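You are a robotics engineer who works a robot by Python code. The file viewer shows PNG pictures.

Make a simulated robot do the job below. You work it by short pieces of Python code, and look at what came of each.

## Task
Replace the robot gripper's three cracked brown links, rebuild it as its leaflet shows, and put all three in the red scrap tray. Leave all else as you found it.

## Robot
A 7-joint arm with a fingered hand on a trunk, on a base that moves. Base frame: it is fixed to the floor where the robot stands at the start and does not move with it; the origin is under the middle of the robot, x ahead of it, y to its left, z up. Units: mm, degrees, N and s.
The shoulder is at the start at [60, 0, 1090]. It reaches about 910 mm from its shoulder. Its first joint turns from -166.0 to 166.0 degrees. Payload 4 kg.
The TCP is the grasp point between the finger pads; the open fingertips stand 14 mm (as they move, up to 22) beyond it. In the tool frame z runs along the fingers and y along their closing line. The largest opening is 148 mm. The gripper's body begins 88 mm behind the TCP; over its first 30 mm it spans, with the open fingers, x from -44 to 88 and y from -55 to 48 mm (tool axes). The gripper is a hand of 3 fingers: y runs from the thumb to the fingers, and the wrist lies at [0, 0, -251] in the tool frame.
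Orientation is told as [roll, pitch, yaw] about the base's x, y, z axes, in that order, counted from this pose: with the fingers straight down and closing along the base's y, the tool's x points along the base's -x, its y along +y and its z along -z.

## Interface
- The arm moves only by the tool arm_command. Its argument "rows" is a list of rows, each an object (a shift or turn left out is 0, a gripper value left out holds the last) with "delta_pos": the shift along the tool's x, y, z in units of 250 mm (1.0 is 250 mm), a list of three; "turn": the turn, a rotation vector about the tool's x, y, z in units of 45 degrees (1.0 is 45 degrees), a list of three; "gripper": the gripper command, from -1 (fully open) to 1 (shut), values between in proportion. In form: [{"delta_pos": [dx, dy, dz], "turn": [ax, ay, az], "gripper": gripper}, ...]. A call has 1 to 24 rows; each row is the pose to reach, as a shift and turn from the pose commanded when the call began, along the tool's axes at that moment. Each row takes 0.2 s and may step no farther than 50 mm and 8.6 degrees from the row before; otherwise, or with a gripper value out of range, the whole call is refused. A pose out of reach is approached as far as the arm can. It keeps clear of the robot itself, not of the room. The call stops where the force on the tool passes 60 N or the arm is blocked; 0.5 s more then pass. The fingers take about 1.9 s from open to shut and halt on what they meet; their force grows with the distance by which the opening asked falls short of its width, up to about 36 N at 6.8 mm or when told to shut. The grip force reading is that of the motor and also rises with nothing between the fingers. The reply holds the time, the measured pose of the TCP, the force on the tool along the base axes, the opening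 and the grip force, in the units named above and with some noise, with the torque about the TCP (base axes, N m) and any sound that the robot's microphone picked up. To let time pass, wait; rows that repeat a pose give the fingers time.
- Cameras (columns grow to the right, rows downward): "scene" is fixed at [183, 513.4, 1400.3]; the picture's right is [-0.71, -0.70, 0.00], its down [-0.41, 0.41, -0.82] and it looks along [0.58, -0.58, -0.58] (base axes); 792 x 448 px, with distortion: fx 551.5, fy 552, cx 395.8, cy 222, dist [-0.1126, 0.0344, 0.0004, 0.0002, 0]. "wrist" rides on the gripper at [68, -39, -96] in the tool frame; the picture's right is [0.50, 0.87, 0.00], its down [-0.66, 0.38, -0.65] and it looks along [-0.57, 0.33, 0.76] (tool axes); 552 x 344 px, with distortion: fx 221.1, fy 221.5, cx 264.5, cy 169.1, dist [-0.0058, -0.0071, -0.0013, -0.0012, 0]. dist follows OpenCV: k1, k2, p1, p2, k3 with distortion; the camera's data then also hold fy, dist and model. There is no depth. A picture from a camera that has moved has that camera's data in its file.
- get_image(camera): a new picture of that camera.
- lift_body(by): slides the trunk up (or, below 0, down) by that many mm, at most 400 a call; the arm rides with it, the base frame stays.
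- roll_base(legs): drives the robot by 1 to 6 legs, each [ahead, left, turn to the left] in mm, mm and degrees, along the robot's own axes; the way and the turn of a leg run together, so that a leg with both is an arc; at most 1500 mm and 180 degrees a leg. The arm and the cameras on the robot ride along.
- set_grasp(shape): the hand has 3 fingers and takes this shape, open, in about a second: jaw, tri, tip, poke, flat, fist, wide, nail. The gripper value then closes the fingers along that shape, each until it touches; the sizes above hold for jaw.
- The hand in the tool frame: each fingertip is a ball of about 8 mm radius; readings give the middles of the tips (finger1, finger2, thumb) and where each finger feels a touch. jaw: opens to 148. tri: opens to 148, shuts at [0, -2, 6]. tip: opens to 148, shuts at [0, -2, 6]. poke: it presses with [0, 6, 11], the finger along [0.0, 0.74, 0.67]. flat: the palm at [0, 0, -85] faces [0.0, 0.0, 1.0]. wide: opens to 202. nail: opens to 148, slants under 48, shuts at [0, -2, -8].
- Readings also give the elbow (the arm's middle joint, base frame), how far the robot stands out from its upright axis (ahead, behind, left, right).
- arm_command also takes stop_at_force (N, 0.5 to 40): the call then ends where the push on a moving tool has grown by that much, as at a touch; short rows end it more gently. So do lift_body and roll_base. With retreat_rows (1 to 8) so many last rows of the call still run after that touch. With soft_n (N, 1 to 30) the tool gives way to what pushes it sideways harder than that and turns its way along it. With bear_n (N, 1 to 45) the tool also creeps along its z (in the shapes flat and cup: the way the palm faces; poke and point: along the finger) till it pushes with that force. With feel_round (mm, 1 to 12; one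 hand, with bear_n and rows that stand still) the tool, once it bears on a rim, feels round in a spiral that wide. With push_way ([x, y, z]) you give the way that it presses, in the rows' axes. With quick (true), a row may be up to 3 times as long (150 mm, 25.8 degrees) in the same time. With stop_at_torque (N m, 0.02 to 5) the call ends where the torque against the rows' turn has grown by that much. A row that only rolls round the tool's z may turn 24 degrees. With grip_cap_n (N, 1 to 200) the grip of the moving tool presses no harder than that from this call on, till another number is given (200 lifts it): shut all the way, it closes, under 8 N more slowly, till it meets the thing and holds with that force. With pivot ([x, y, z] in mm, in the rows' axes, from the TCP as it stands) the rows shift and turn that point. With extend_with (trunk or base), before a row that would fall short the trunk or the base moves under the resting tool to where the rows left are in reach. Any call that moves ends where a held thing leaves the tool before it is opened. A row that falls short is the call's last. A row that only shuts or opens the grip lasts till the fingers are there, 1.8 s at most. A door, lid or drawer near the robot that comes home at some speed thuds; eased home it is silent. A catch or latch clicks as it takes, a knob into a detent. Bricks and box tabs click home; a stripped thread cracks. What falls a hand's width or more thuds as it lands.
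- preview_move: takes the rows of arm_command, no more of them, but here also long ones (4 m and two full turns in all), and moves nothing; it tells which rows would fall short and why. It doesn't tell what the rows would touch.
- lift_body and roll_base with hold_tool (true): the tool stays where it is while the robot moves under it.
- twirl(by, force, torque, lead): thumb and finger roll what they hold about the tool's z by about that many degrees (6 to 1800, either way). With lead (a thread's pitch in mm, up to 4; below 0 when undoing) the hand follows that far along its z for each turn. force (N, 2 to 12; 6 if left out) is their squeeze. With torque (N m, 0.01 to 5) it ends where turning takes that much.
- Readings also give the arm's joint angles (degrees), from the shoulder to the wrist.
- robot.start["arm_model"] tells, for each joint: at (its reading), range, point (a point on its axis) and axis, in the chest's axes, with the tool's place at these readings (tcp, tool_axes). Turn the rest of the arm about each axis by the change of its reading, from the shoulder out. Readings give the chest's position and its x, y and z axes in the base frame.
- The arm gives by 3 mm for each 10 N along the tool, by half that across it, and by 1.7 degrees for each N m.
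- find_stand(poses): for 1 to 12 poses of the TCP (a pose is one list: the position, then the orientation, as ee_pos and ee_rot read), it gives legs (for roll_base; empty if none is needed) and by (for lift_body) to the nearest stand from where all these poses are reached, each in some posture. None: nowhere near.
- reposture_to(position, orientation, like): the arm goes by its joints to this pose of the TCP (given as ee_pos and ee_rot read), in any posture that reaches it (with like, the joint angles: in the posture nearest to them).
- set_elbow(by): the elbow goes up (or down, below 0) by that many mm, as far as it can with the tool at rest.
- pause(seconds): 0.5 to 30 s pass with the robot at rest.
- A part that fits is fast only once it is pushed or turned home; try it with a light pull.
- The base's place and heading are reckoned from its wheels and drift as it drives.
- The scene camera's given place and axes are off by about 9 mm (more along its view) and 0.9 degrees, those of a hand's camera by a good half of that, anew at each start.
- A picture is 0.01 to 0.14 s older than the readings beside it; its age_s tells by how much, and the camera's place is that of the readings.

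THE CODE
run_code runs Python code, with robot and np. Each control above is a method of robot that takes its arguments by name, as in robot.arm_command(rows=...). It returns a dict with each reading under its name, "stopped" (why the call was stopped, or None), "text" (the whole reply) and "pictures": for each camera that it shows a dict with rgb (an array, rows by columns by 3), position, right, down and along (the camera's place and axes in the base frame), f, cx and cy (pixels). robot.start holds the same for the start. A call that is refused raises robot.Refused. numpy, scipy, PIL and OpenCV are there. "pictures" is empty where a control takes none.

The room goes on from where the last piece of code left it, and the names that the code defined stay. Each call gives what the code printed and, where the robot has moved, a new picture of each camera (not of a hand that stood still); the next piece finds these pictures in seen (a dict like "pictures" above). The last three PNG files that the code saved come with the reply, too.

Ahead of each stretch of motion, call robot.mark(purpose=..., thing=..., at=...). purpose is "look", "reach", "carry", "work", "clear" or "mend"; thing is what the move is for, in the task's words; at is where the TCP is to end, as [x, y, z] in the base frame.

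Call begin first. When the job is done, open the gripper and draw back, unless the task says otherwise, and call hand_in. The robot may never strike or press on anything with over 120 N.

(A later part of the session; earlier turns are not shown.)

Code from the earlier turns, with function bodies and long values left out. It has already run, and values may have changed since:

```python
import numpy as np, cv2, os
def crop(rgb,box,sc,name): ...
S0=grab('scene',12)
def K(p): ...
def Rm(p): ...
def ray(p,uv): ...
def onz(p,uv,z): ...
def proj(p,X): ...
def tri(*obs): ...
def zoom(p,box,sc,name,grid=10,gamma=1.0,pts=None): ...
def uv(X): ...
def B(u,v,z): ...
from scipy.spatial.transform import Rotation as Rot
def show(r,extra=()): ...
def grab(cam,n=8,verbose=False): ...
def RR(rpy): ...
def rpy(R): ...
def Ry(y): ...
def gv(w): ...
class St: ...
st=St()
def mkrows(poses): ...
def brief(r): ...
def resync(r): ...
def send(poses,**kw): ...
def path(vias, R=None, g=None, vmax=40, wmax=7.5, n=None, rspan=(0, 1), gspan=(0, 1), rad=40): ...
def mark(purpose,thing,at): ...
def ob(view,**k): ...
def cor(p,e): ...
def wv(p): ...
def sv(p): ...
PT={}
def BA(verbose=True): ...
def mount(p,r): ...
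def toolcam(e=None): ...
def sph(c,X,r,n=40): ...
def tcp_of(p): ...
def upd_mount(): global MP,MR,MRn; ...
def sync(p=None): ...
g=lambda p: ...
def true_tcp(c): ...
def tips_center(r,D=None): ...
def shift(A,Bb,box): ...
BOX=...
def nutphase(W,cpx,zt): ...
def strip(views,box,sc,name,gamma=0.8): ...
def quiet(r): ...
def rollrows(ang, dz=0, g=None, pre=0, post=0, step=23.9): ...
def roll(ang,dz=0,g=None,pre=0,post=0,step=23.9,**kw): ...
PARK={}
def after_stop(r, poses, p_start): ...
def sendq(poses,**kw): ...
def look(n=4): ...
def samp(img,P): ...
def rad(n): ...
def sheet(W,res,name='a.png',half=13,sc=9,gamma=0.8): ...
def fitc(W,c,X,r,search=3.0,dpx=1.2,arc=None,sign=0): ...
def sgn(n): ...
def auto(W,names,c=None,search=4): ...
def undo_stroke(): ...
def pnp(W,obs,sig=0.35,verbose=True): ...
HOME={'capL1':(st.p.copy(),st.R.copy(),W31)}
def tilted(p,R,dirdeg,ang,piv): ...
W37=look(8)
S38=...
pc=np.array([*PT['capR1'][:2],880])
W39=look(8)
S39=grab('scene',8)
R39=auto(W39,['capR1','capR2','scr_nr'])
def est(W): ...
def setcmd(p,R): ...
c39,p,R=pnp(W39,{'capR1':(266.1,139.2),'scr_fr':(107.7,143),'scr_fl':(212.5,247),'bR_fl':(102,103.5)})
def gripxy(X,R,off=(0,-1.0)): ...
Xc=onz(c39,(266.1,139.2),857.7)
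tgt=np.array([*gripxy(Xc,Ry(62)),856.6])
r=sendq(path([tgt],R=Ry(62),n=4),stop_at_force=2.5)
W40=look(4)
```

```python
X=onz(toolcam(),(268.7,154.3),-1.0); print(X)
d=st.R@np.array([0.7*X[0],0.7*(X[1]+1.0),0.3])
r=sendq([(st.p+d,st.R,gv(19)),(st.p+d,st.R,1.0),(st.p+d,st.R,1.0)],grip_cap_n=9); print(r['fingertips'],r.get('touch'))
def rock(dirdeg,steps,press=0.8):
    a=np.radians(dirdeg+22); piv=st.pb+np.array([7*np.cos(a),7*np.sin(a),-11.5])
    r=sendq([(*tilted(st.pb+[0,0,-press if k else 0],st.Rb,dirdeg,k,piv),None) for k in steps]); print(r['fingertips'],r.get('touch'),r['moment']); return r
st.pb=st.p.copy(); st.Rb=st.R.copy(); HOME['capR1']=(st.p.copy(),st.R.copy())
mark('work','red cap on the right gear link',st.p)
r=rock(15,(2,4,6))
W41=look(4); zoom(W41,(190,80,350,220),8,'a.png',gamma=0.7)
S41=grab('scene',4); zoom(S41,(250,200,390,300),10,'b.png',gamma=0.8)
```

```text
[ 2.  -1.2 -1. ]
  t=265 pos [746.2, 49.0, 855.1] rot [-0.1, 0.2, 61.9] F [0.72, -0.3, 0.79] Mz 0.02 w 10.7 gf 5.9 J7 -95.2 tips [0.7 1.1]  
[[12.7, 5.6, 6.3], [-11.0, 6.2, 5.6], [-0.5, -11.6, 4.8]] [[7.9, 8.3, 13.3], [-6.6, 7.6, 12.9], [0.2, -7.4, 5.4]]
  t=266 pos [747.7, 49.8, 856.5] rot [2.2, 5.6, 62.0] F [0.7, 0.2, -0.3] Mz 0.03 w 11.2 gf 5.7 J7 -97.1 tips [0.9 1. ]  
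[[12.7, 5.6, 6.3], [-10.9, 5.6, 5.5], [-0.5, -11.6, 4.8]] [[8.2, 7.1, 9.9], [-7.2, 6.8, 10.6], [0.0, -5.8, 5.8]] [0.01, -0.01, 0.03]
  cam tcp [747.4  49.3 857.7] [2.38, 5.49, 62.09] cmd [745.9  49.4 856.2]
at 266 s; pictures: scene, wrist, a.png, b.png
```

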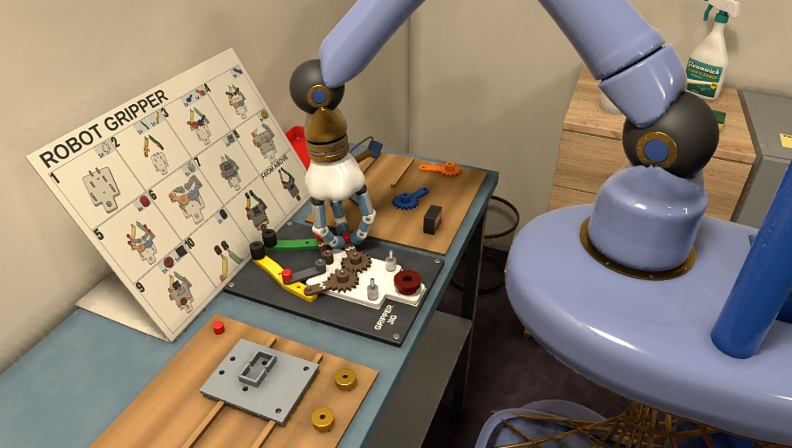

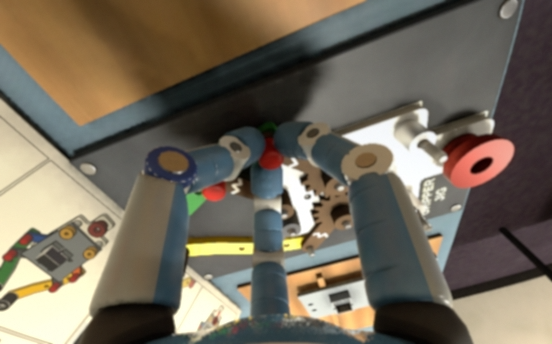

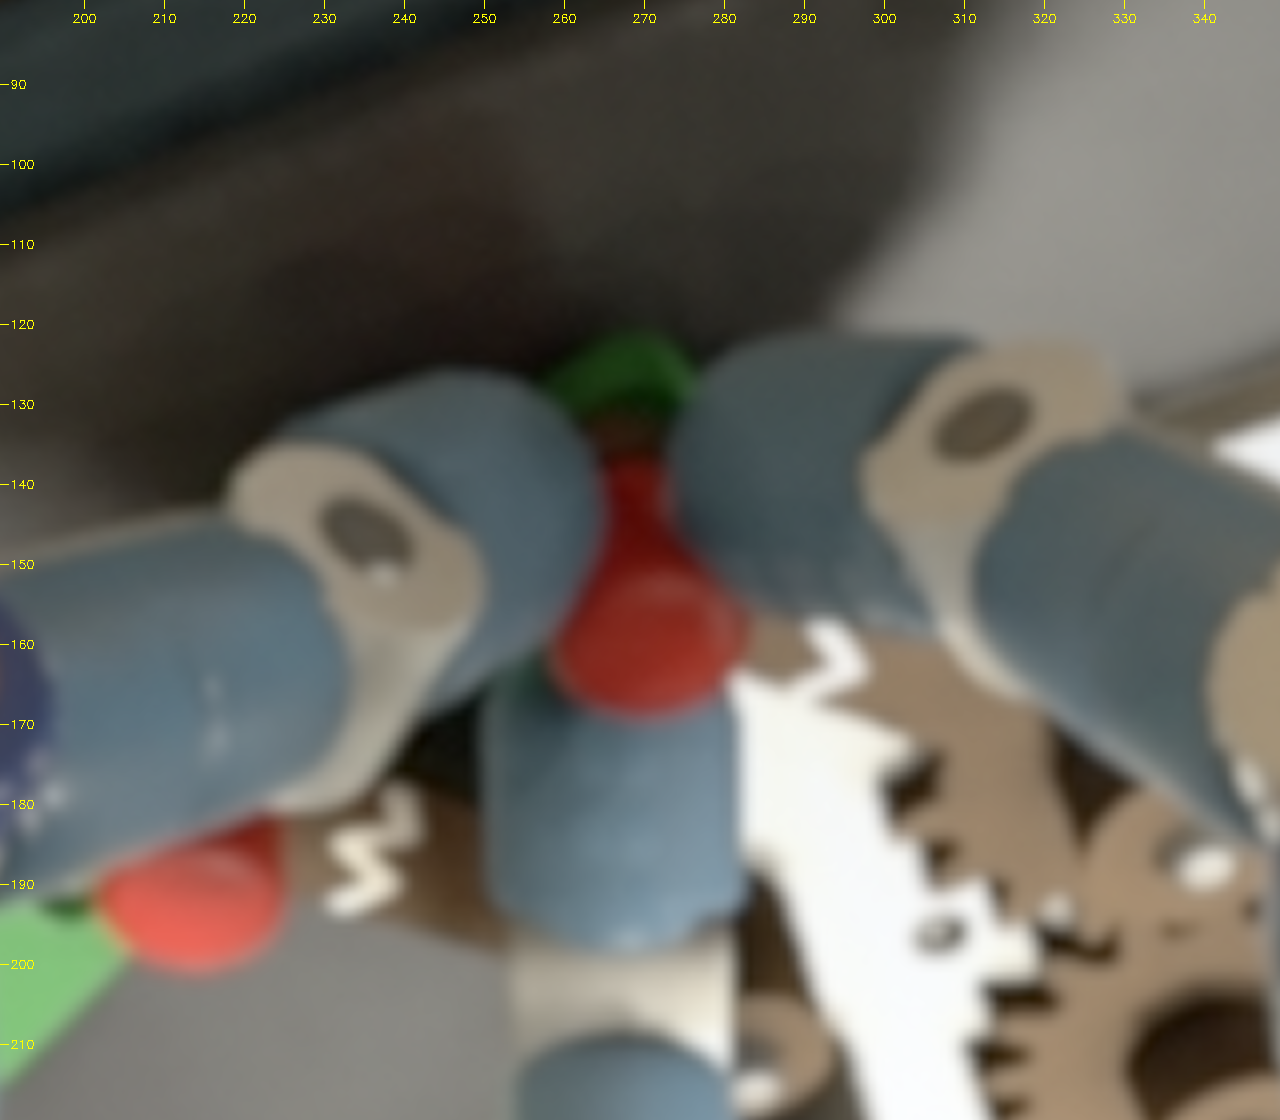

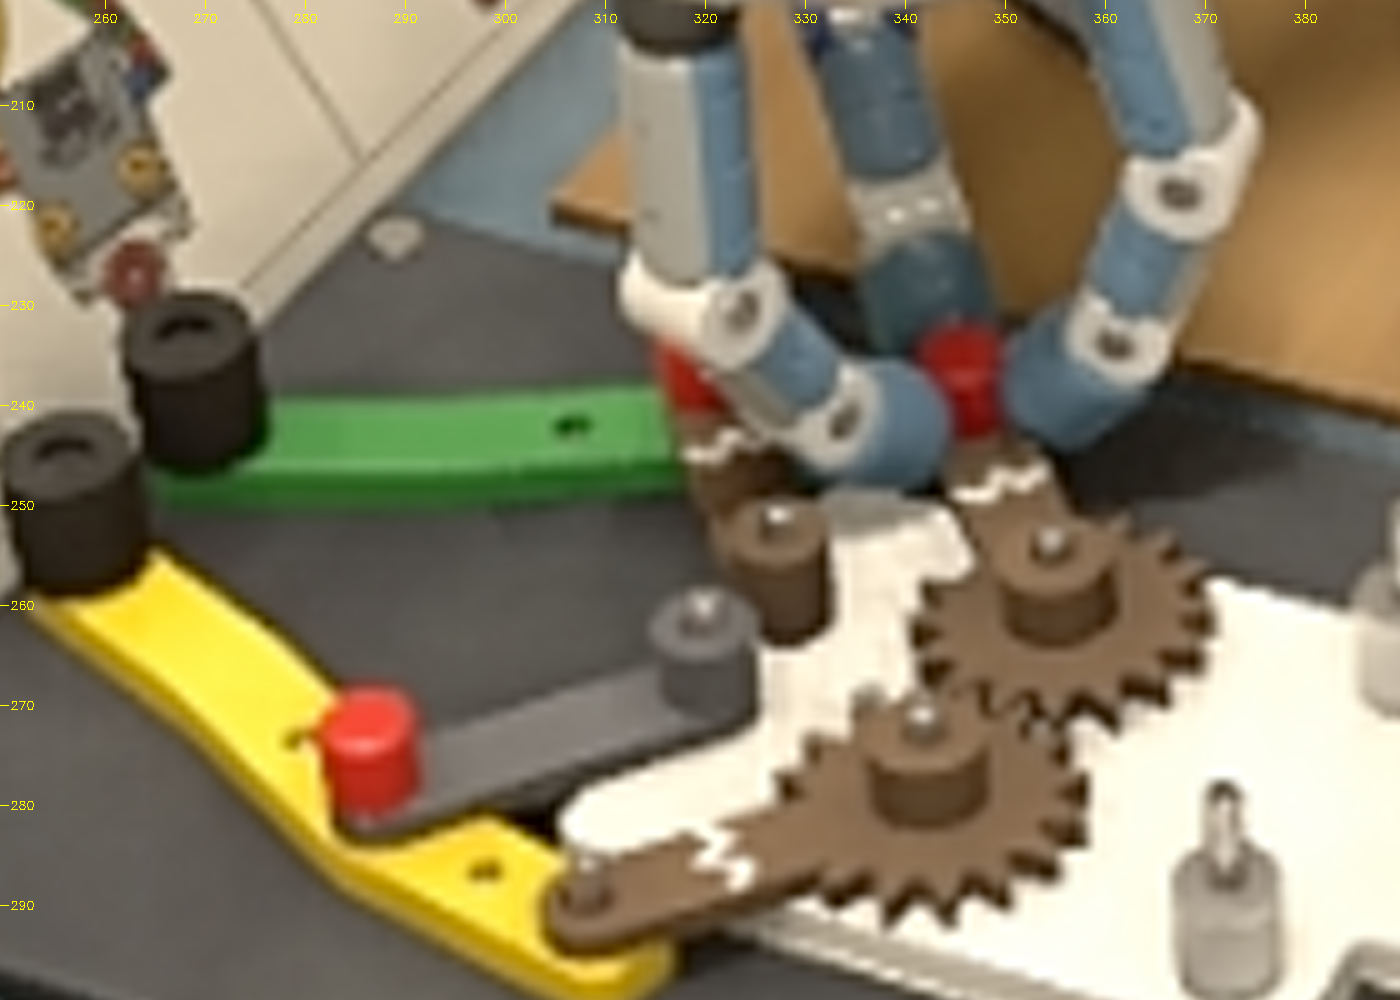

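```python
def rock(dirdeg,steps,press=0.8,**kw):
    a=np.radians(dirdeg+22); piv=st.pb+np.array([7*np.cos(a),7*np.sin(a),-11.5])
    pr=press if np.ndim(press) else [press]*len(steps)
    r=sendq([(*tilted(st.pb+[0,0,-q],st.Rb,dirdeg,k,piv),None) for k,q in zip(steps,pr)],**kw); print(r['fingertips'],r.get('touch'),r['moment']); return r
r=rock(15,(7,9,11),press=(2.5,3.2,3.6),grip_cap_n=14)
W42=look(4); zoom(W42,(190,80,350,220),8,'a.png',gamma=0.7)
S42=grab('scene',4); zoom(S42,(250,200,390,300),10,'b.png',gamma=0.8)
```

```text
t=267 pos [749.4, 50.0, 854.7] rot [4.5, 9.7, 62.3] F [2.8, -0.9, 2.9] Mz 0.03 w 10.4 gf 14.2 J7 -98.3 tips [1.  2.3]  
[[13.2, 4.5, 6.3], [-10.9, 5.6, 5.5], [0.2, -10.1, 5.0]] [[9.7, 5.7, 7.9], [-7.0, 7.2, 12.7], [0.3, -6.4, 5.2]] [0.13, -0.03, 0.03]
  cam tcp [747.8  52.7 856.1] [4.47, 9.64, 62.36] cmd [746.3  49.7 853.9]
at 267 s; pictures: scene, wrist, a.png, b.png
```

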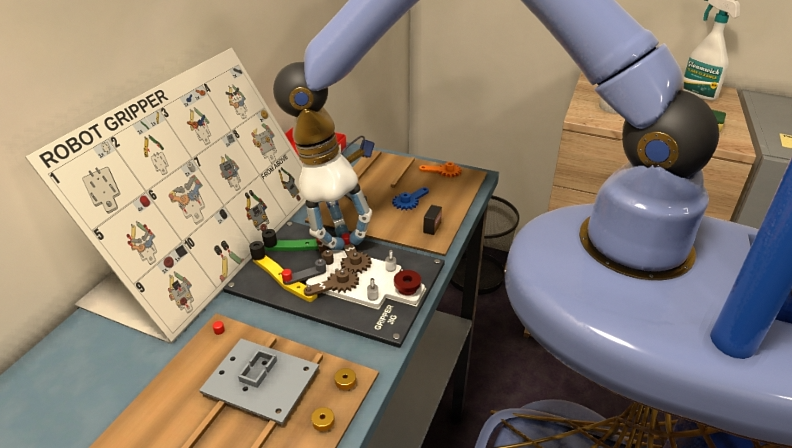

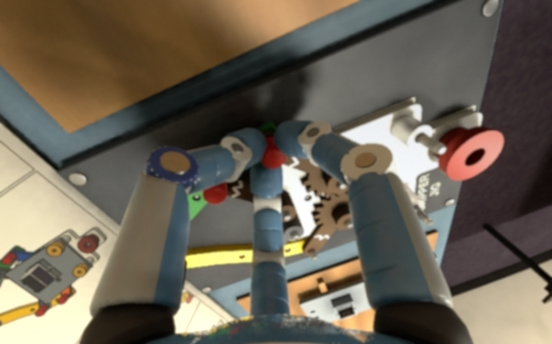

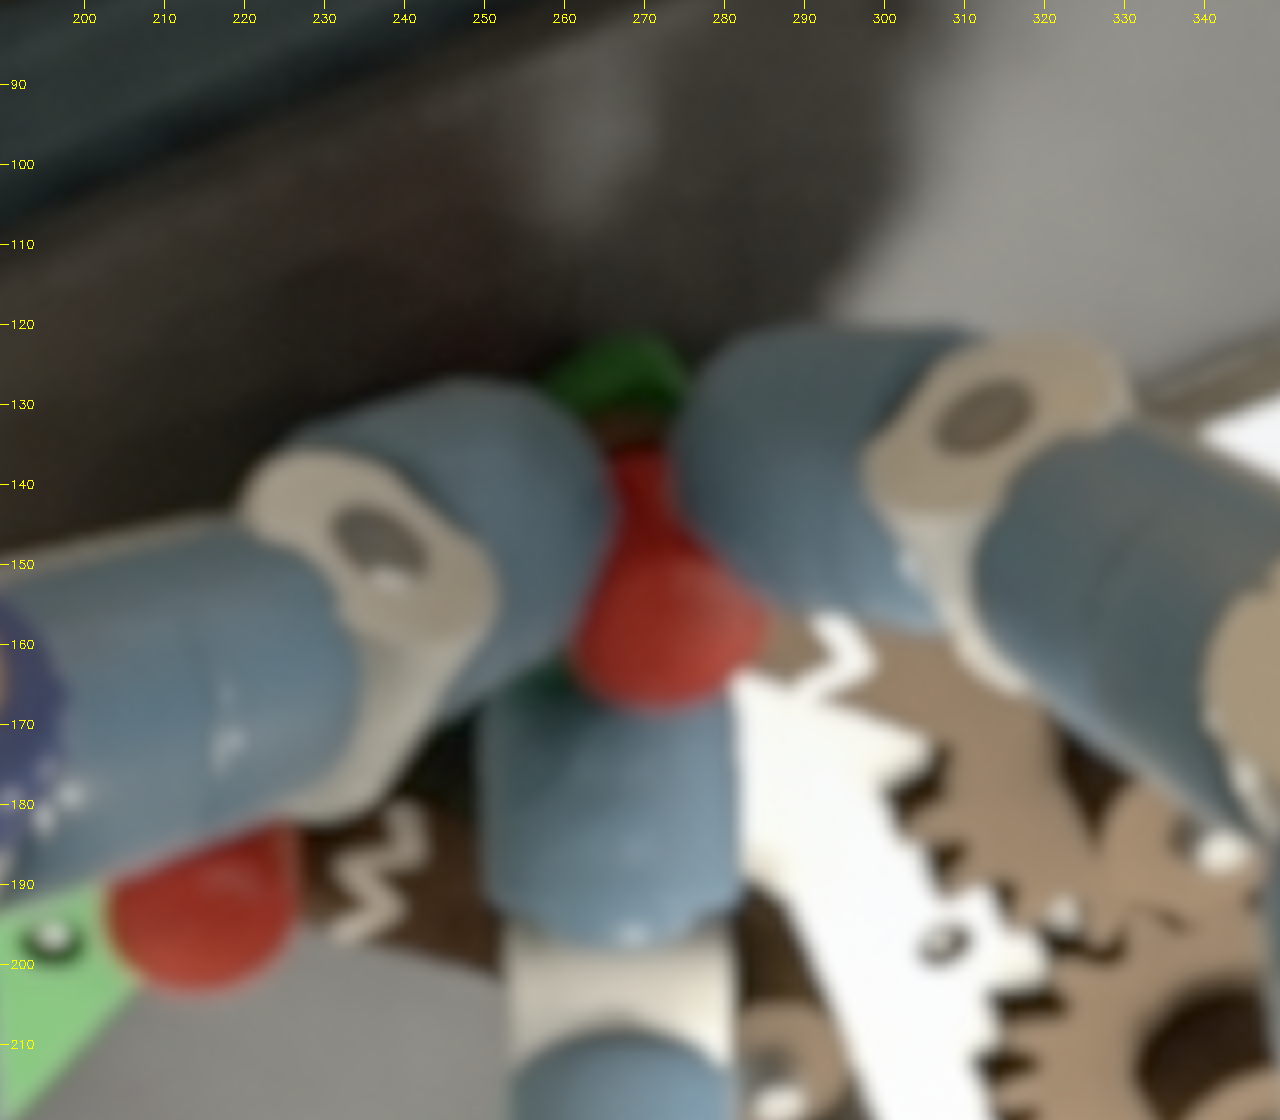

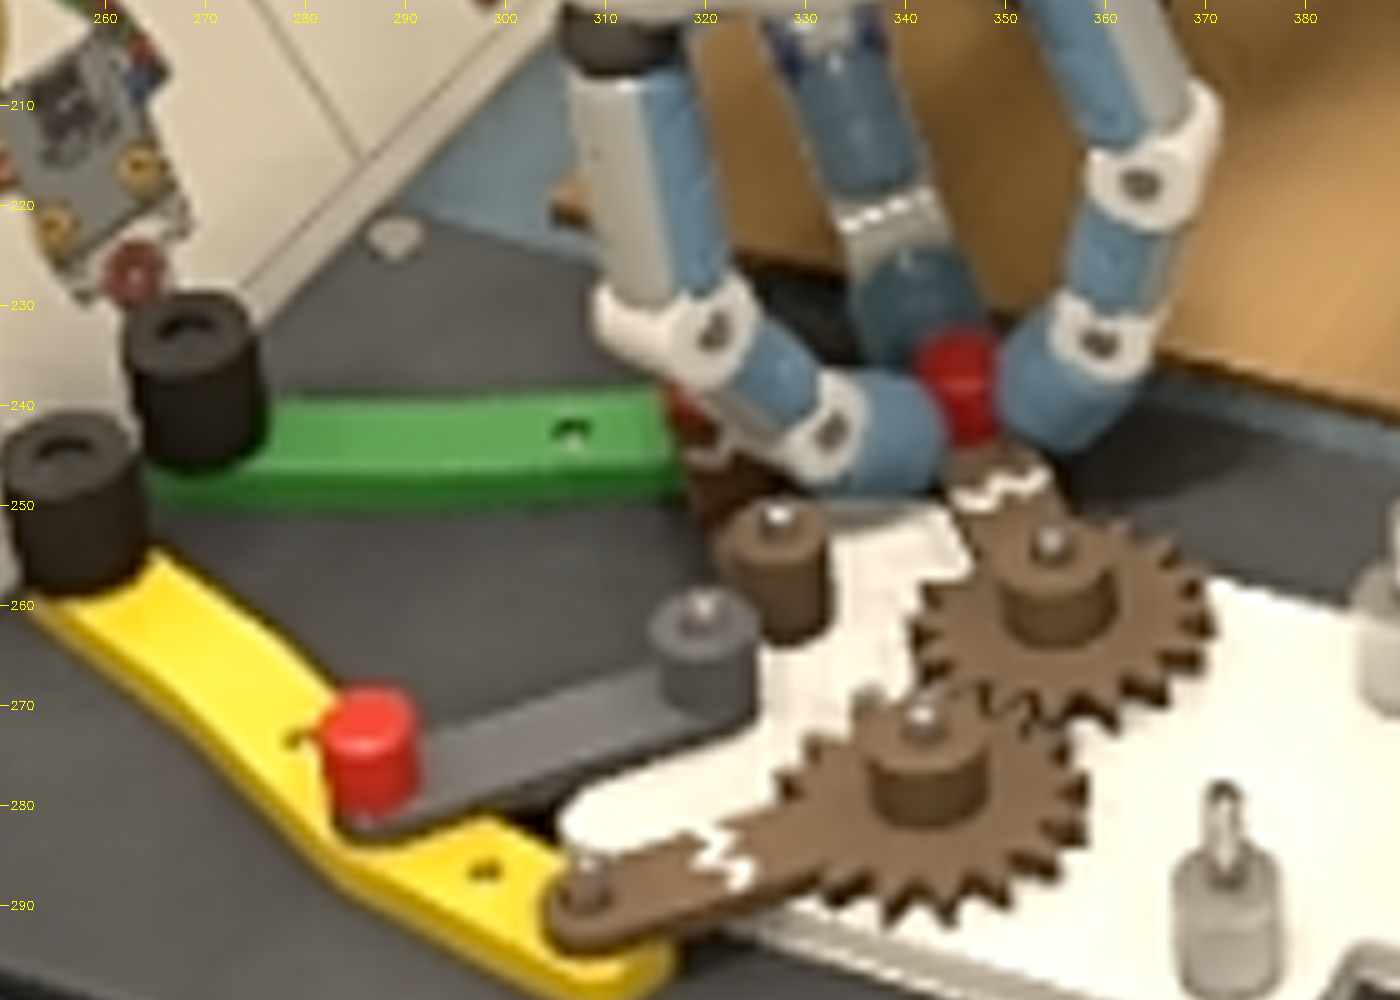

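```python
r=rock(15,(7,3.5,0,0),press=(3.6,3.8,4.0,4.0),grip_cap_n=3)
W43=look(4); zoom(W43,(190,80,350,220),8,'a.png',gamma=0.7)
```

```text
t=268 pos [747.7, 48.6, 855.3] rot [-0.6, -0.1, 62.2] F [2.4, -1.0, 6.1] Mz 0.02 w 9.8 gf 3.4 J7 -94.7 tips [0.2 0.9]  
[[12.1, 4.5, 5.4], [-11.3, 5.4, 5.6], [-0.2, -11.5, 5.6]] [[8.2, 6.8, 12.3], [-8.4, 5.4, 10.2], [-0.3, -6.6, 6.0]] [-0.01, 0.01, 0.02]
  cam tcp [747.3  49.3 854.6] [-0.42, -0.16, 62.0] cmd [745.   48.7 852.3]
at 268 s; pictures: scene, wrist, a.png
```

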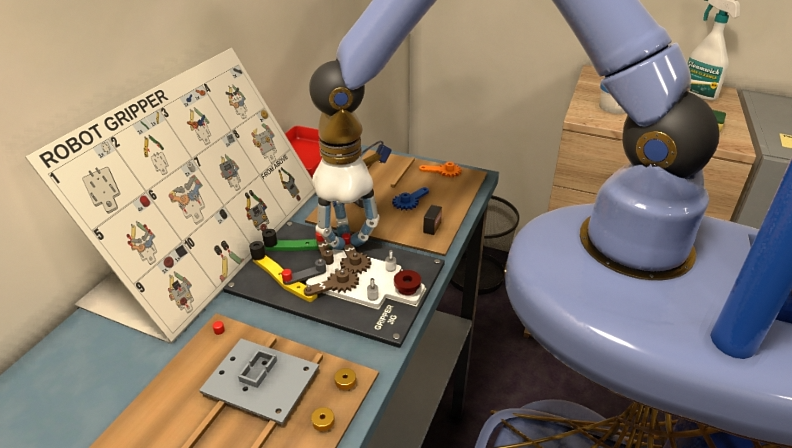

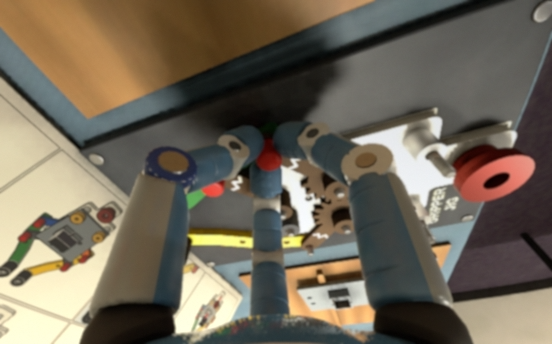

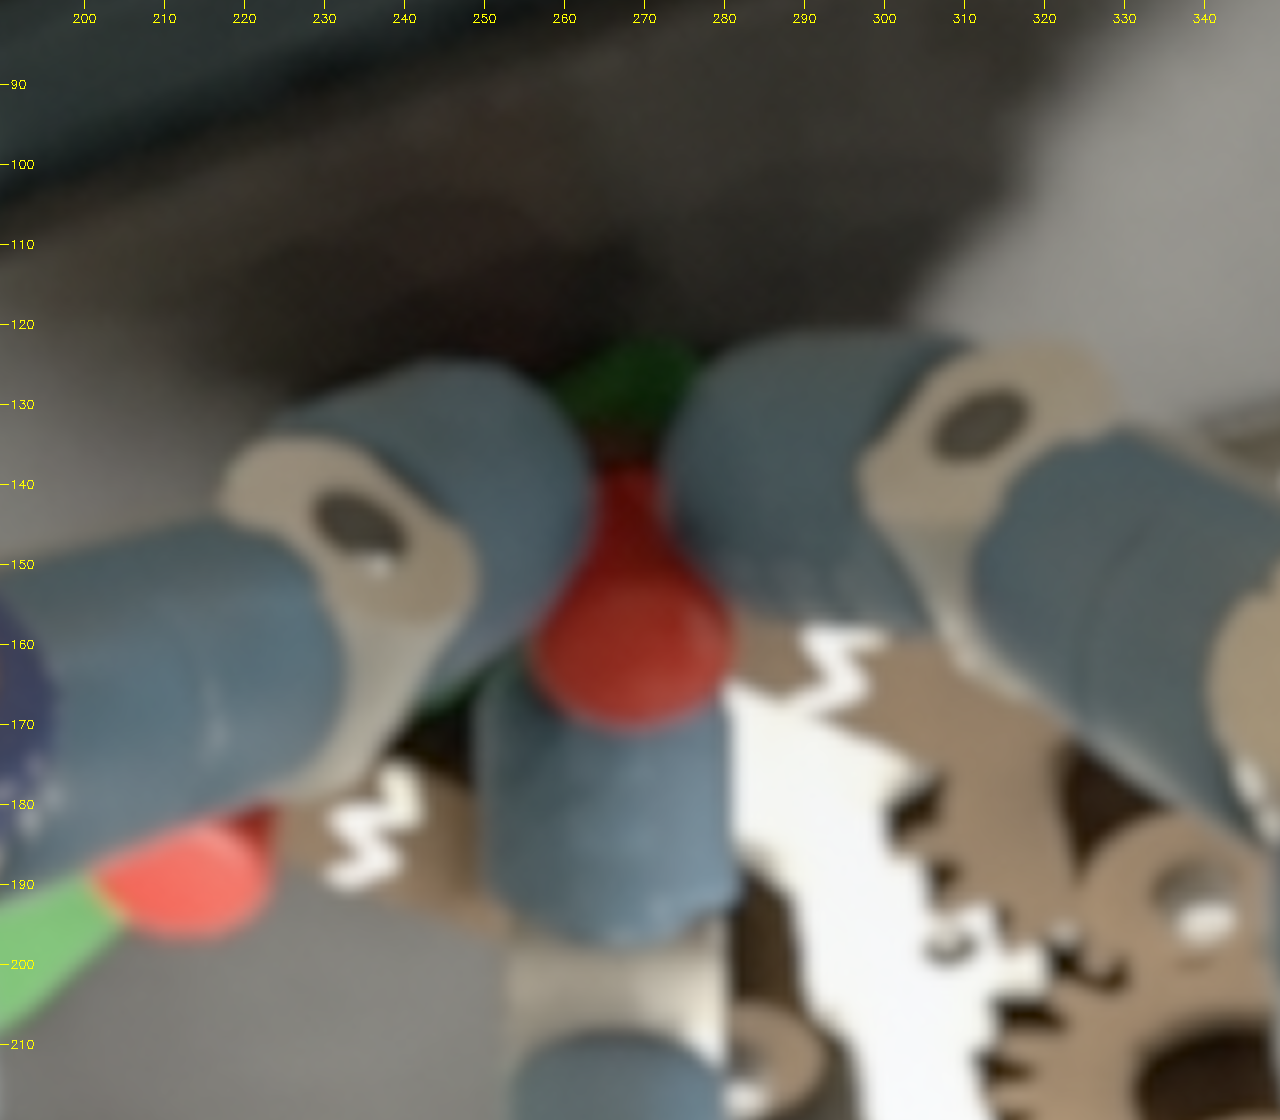

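```python
r=rock(130,(0,0,2,4,6),press=(4.0,4.0,3.0,1.8,0.8),grip_cap_n=18)
W44=look(4); zoom(W44,(190,80,350,220),8,'a.png',gamma=0.7)
S44=grab('scene',4); zoom(S44,(250,200,390,300),10,'b.png',gamma=0.8)
```

```text
t=270 pos [745.6, 50.4, 856.4] rot [-6.0, 0.1, 62.1] F [2.7, -1.9, 1.3] Mz 0.03 w 9.4 gf 18.3 J7 -87.3 tips [-0.9  3. ] pop, pop 
[[9.6, 2.2, 3.8], [-11.5, 2.3, 5.2], [0.0, -7.5, 2.7]] [[7.2, 5.2, 12.5], [-8.4, 3.5, 13.1], [-1.5, -6.0, 6.5]] [0.01, 0.0, 0.03]
  cam tcp [745.   49.2 857.6] [-6.1, 0.11, 62.02] cmd [744.   49.2 856.2]
at 270 s; pictures: scene, wrist, a.png, b.png
```

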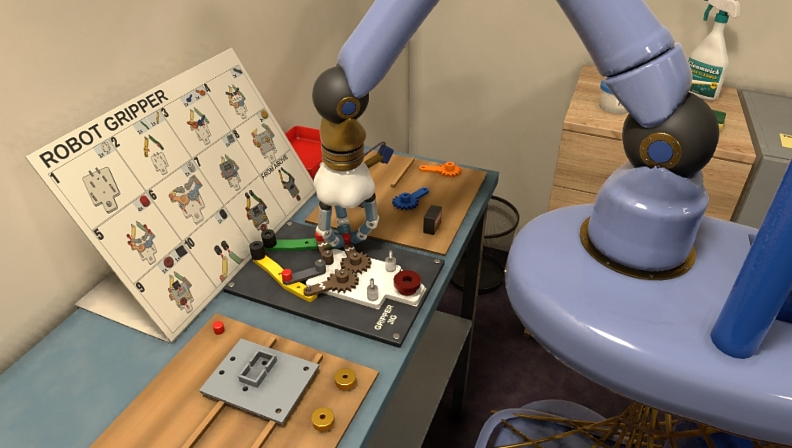

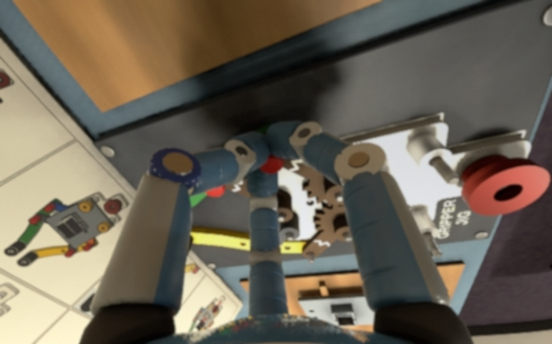

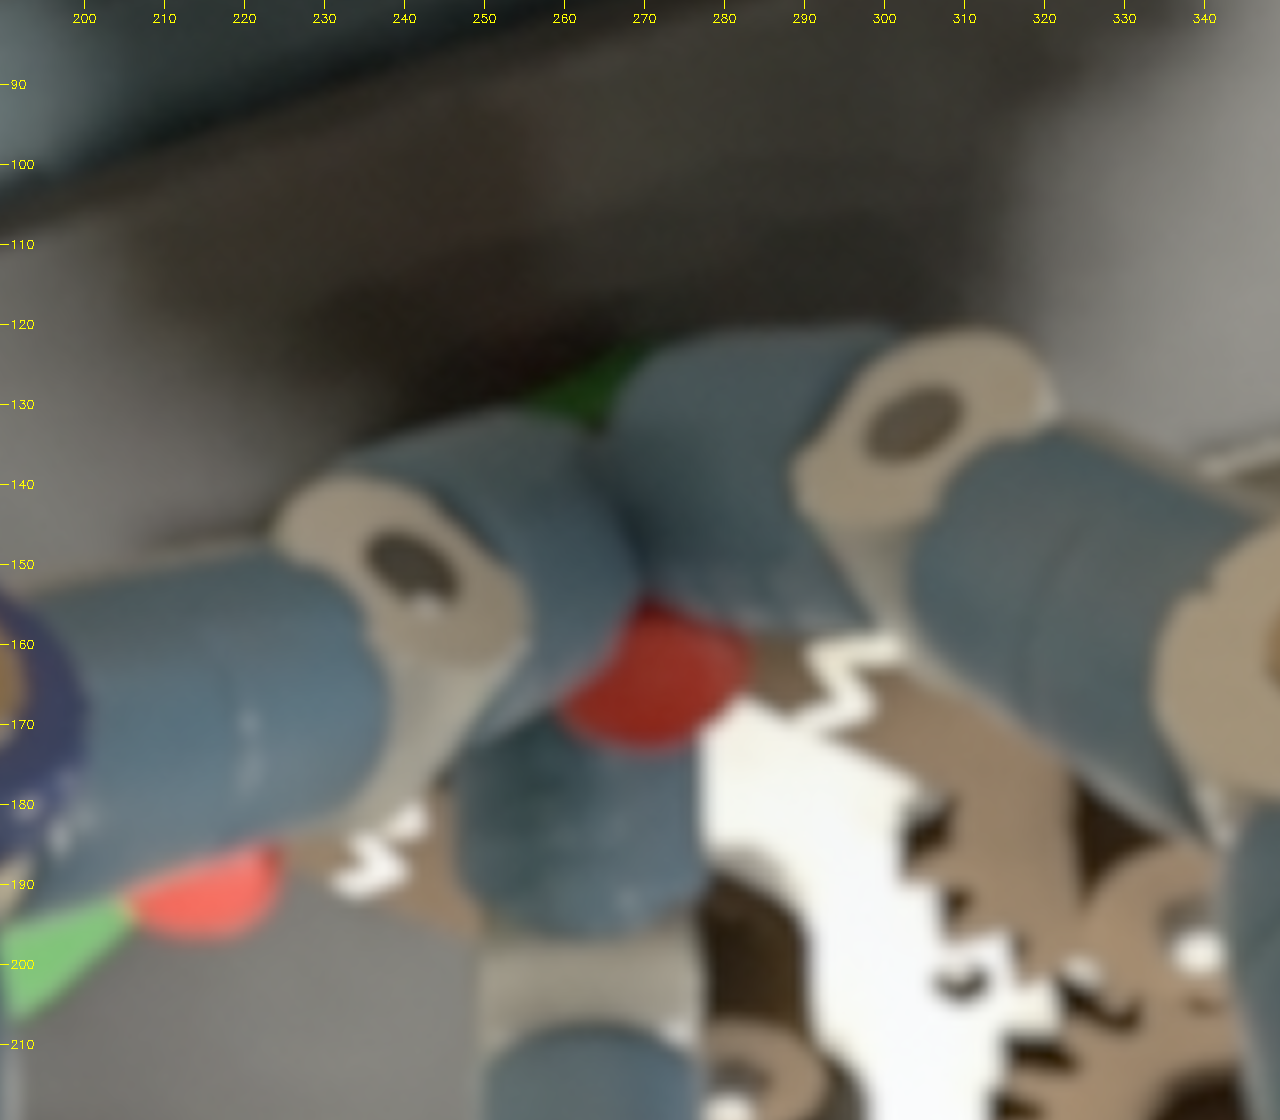

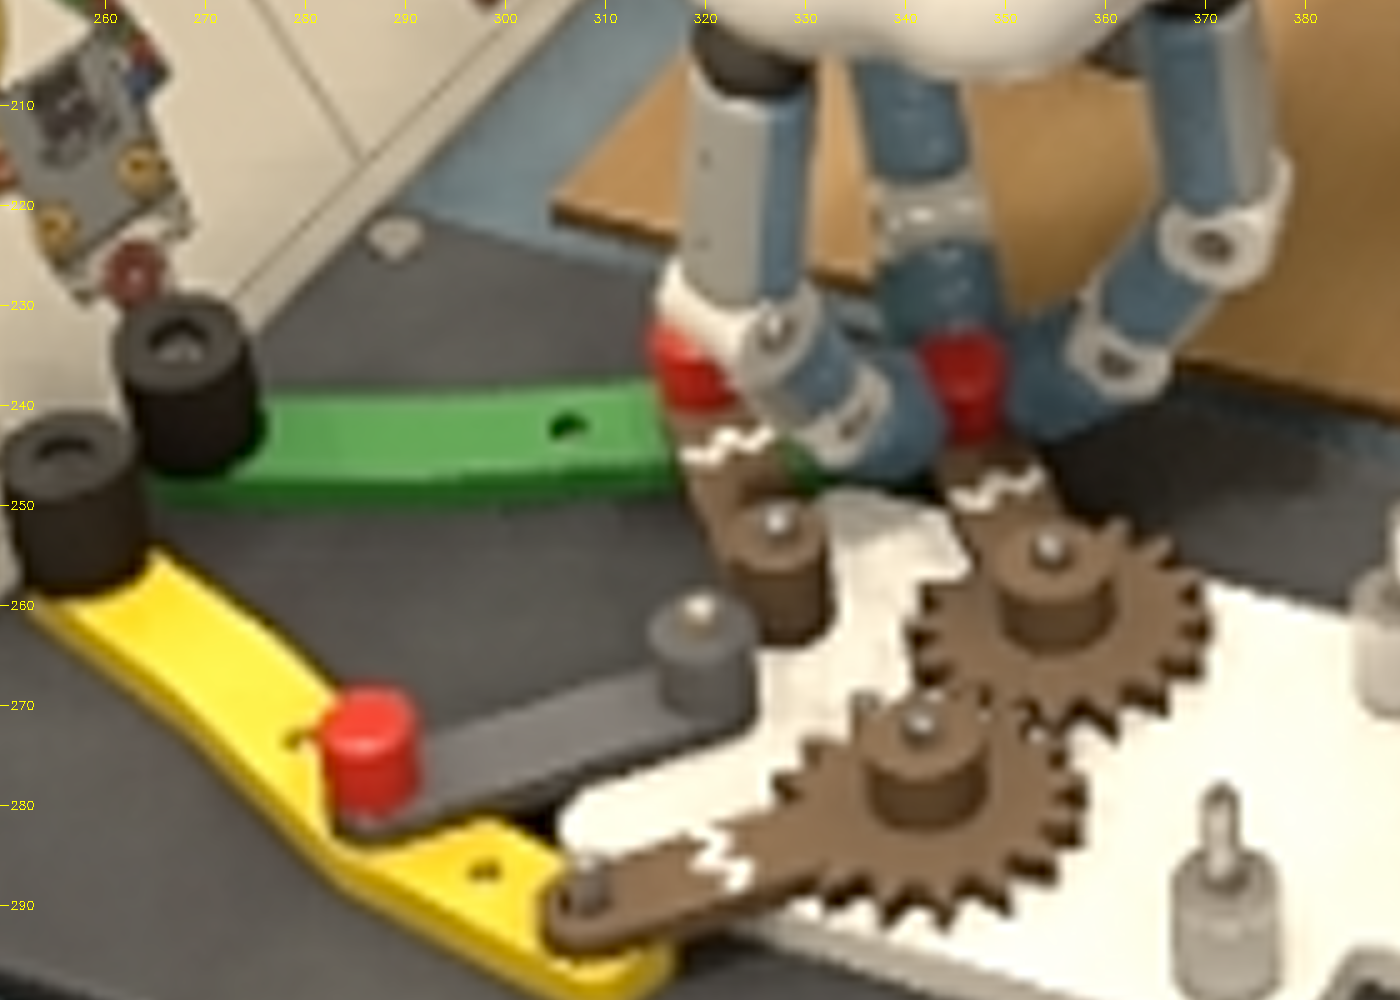

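```python
pu=st.pb+[0.8,0.3,1.0]
r=sendq([(st.p,st.R,gv(22)),(*tilted(pu,st.Rb,130,3,pu+[0,0,-11]),gv(24)),(pu,st.Rb,gv(24))])
W45=look(4); zoom(W45,(190,80,350,220),8,'a.png',gamma=0.7)
S45=grab('scene',8); zoom(S45,(250,200,390,300),10,'b.png',gamma=0.8)
BOX['capR2t']=(314,227,326,238); BOX['capL2']=(280,266,293,280)
for k in('padL','padR','capR2t','capL2','knob','green'): print(k,shift(S38,S45,BOX[k]),shift(S0,S45,BOX[k]))
```

```text
t=272 pos [746.5, 50.8, 857.5] rot [-0.3, 0.0, 61.9] F [-0.2, -0.2, -0.6] Mz 0.0 w 23.7 gf 0.1 J7 -95.1 tips [0.4 0. ]  
  cam tcp [747.2  51.4 857.8] [-0.27, -0.02, 61.77] cmd [745.8  49.  857.3]
padL [0.8, -0.23, 0.83] [-0.92, 0.53, 0.99]
padR [0.0, -0.41, 0.8] [0.28, -0.42, 0.99]
capR2t [-4.4, 0.39, 0.48] [-3.58, -3.44, 0.6]
capL2 [-0.02, -0.16, 0.97] [-0.14, 0.29, 0.99]
knob [-0.12, 0.24, 1.0] [0.5, 0.59, 0.91]
green [-0.51, 0.13, 0.98] [-0.07, -0.12, 1.0]
at 272 s; pictures: scene, wrist, a.png, b.png
```

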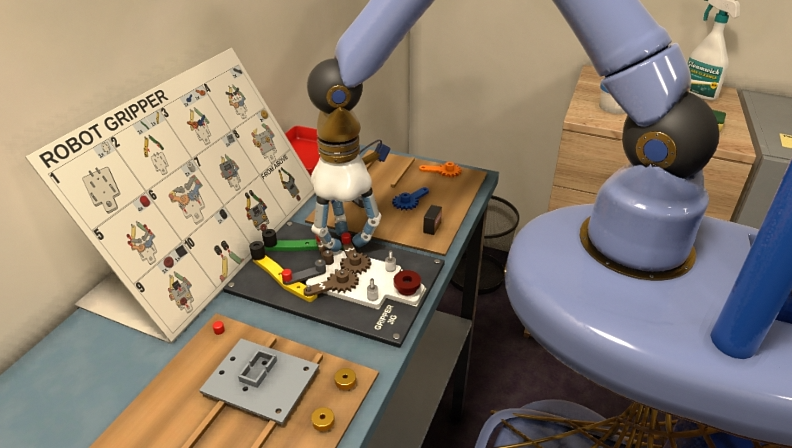

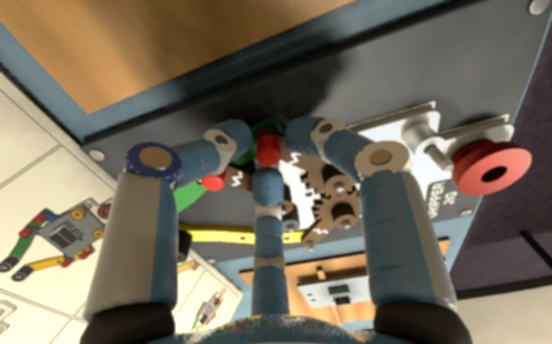

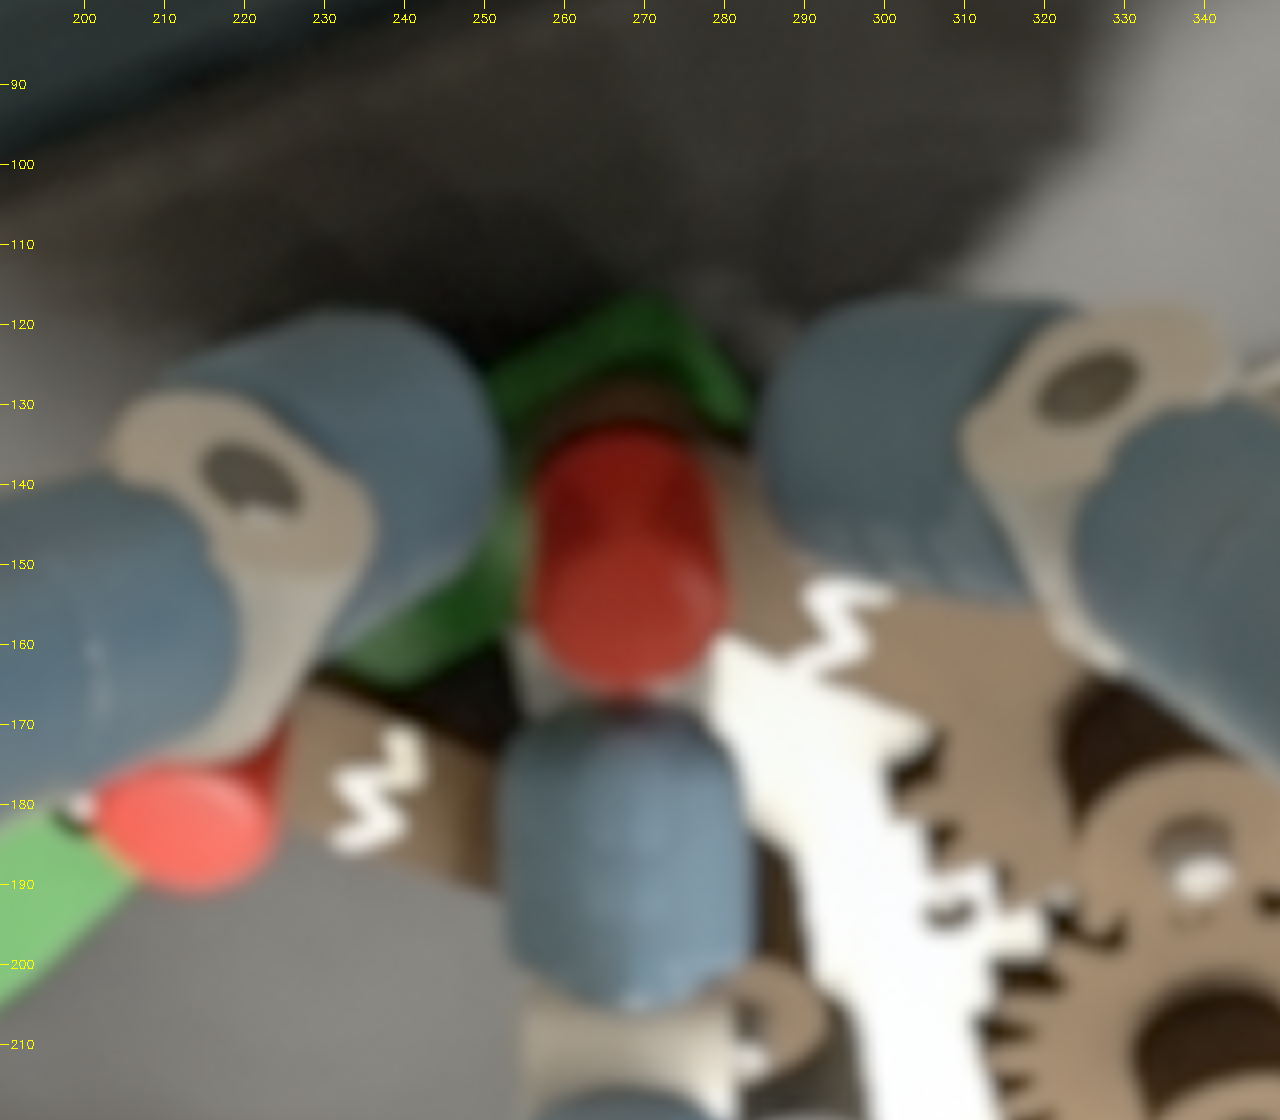

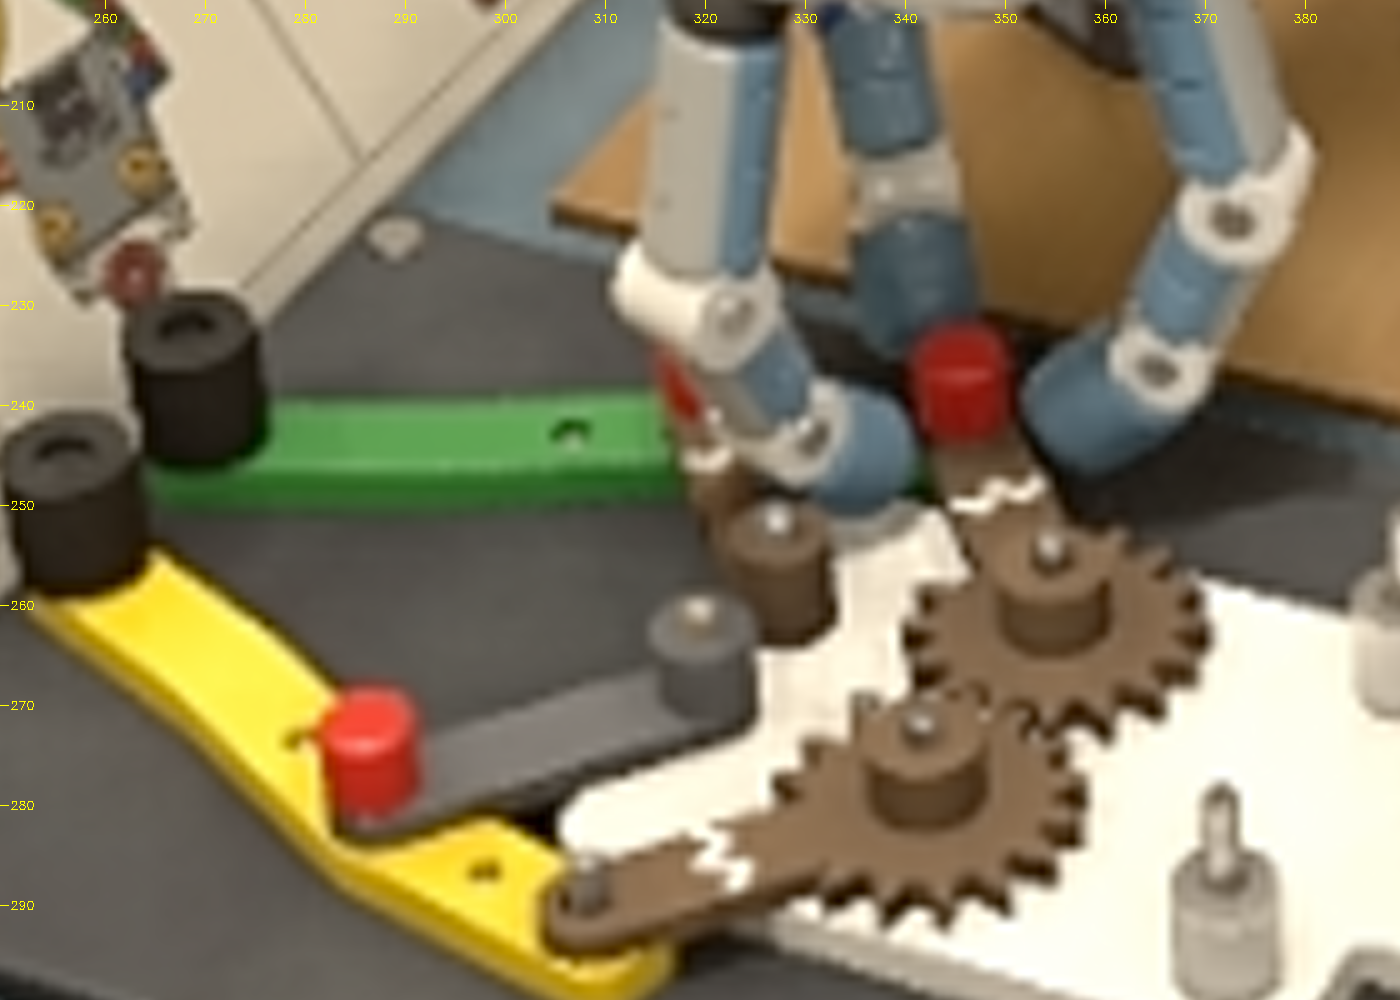

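```python
print(PT.keys()); print(PARK.keys()); print(HOME.keys())
print(st.__dict__ if hasattr(st,'__dict__') else st)
W=look(3)
from PIL import Image
Image.fromarray(np.clip(W['rgb'],0,255).astype(np.uint8)).resize((1104,688),Image.LANCZOS).save('a.png')
S=grab('scene',3)
Image.fromarray(np.clip(S['rgb'],0,255).astype(np.uint8)).resize((1584,896),Image.LANCZOS).save('b.png')
```

```text
dict_keys(['bL_fr', 'bL_nr', 'bR_fl', 'bR_nl', 'blue', 'blueE', 'capL1', 'capL2', 'capR1', 'capR2', 'grey', 'greyE', 'hGL', 'hL', 'hR', 'knob', 'nutL', 'nutR', 'orange', 'orangeE', 'padL', 'padR', 'plFL', 'plFR', 'scr_fl', 'scr_fr', 'scr_nl', 'scr_nr', 'svFL', 'svNL', 'yh'])
dict_keys(['nutR', 'nutL', 'plate', 'capL1'])
dict_keys(['capL1', 'capR1'])
{'p': array([745.8,  49. , 857.3]), 'R': array([[-0.5, -0.9, -0. ],
       [-0.9,  0.5, -0. ],
       [-0. , -0. , -1. ]]), 'g': 0.6756756756756757, 'r': {'stopped': None, 'text': "time_s: 271.9\nee_pos: [746.5, 50.8, 857.5]\nee_rot: [-0.3, 0.0, 61.9]\nwrist_force: [-0.2, -0.2, -0.6]\nmoment: [0.01, 0.01, 0.0]\ngripper_width: 23.7\ngripper_force: 0.1\nshape: tip\nfingertips: [[17.4, 9.7, 5.0], [-16.7, 9.5, 5.8], [0.3, -19.5, 5.1]]\njoint angles: [17.4, 38.0, 34.0, 111.2, -32.3, 40.4, -95.1]\nelbow: [603.5, -134.4, 1332.8]\njoints allow a turn about the tool's z of: [340.0, -100.0]\ntrunk travel left (down, up): [-523.0, 67.0]\nrobot x, y, heading: [314.6, -184.7, 20.6]\nstands out: [545.0, 351.0, 329.0, 318.0]\nchest position: [316.2, -187.4, 1087.6]\nchest axes: [[0.9361, 0.3517, -0.0003], [-0.3517, 0.9361, 0.0001], [0.0003, 0.0, 1.0]]", 'time_s': 271.9, 'ee_pos': [746.5, 50.8, 857.5], 'ee_rot': [-0.3, 0.0, 61.9], 'wrist_force': [-0.2, -0.2, -0.6], 'moment': [0.01, 0.01, 0.0], 'gripper_width': 23.7, 'gripper_force': 0.1, 'shape': 'tip', 'fingertips':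 [[17.4, 9.7, 5.0], [-16.7, 9.5, 5.8], [0.3, -19.5, 5.1]], 'joint angles': [17.4, 38.0, 34.0, 111.2, -32.3, 40.4, -95.1], 'elbow': [603.5, -134.4, 1332.8], "joints allow a turn about the tool's z of": [340.0, -100.0], 'trunk travel left (down, up)': [-523.0, 67.0], 'robot x, y, heading': [314.6, -184.7, 20.6], 'stands out': [545.0, 351.0, 329.0, 318.0], 'chest position': [316.2, -187.4, 1087.6], 'chest axes': [[0.9361, 0.3517, -0.0003], [-0.3517, 0.9361, 0.0001], [0.0003, 0.0, 1.0]], 'pictures': {}}, 'f0': array([-0.1,  0.8,  0. ]), 'yaw': 62, 'pb': array([745. ,  48.7, 856.3]), 'Rb': array([[-0.5, -0.9, -0. ],
       [-0.9,  0.5, -0. ],
       [-0. , -0. , -1. ]])}
  cam tcp [747.2  51.3 857.8] [-0.27, -0.02, 61.77] cmd [745.8  49.  857.3]
at 272 s; pictures: a.png, b.png
```

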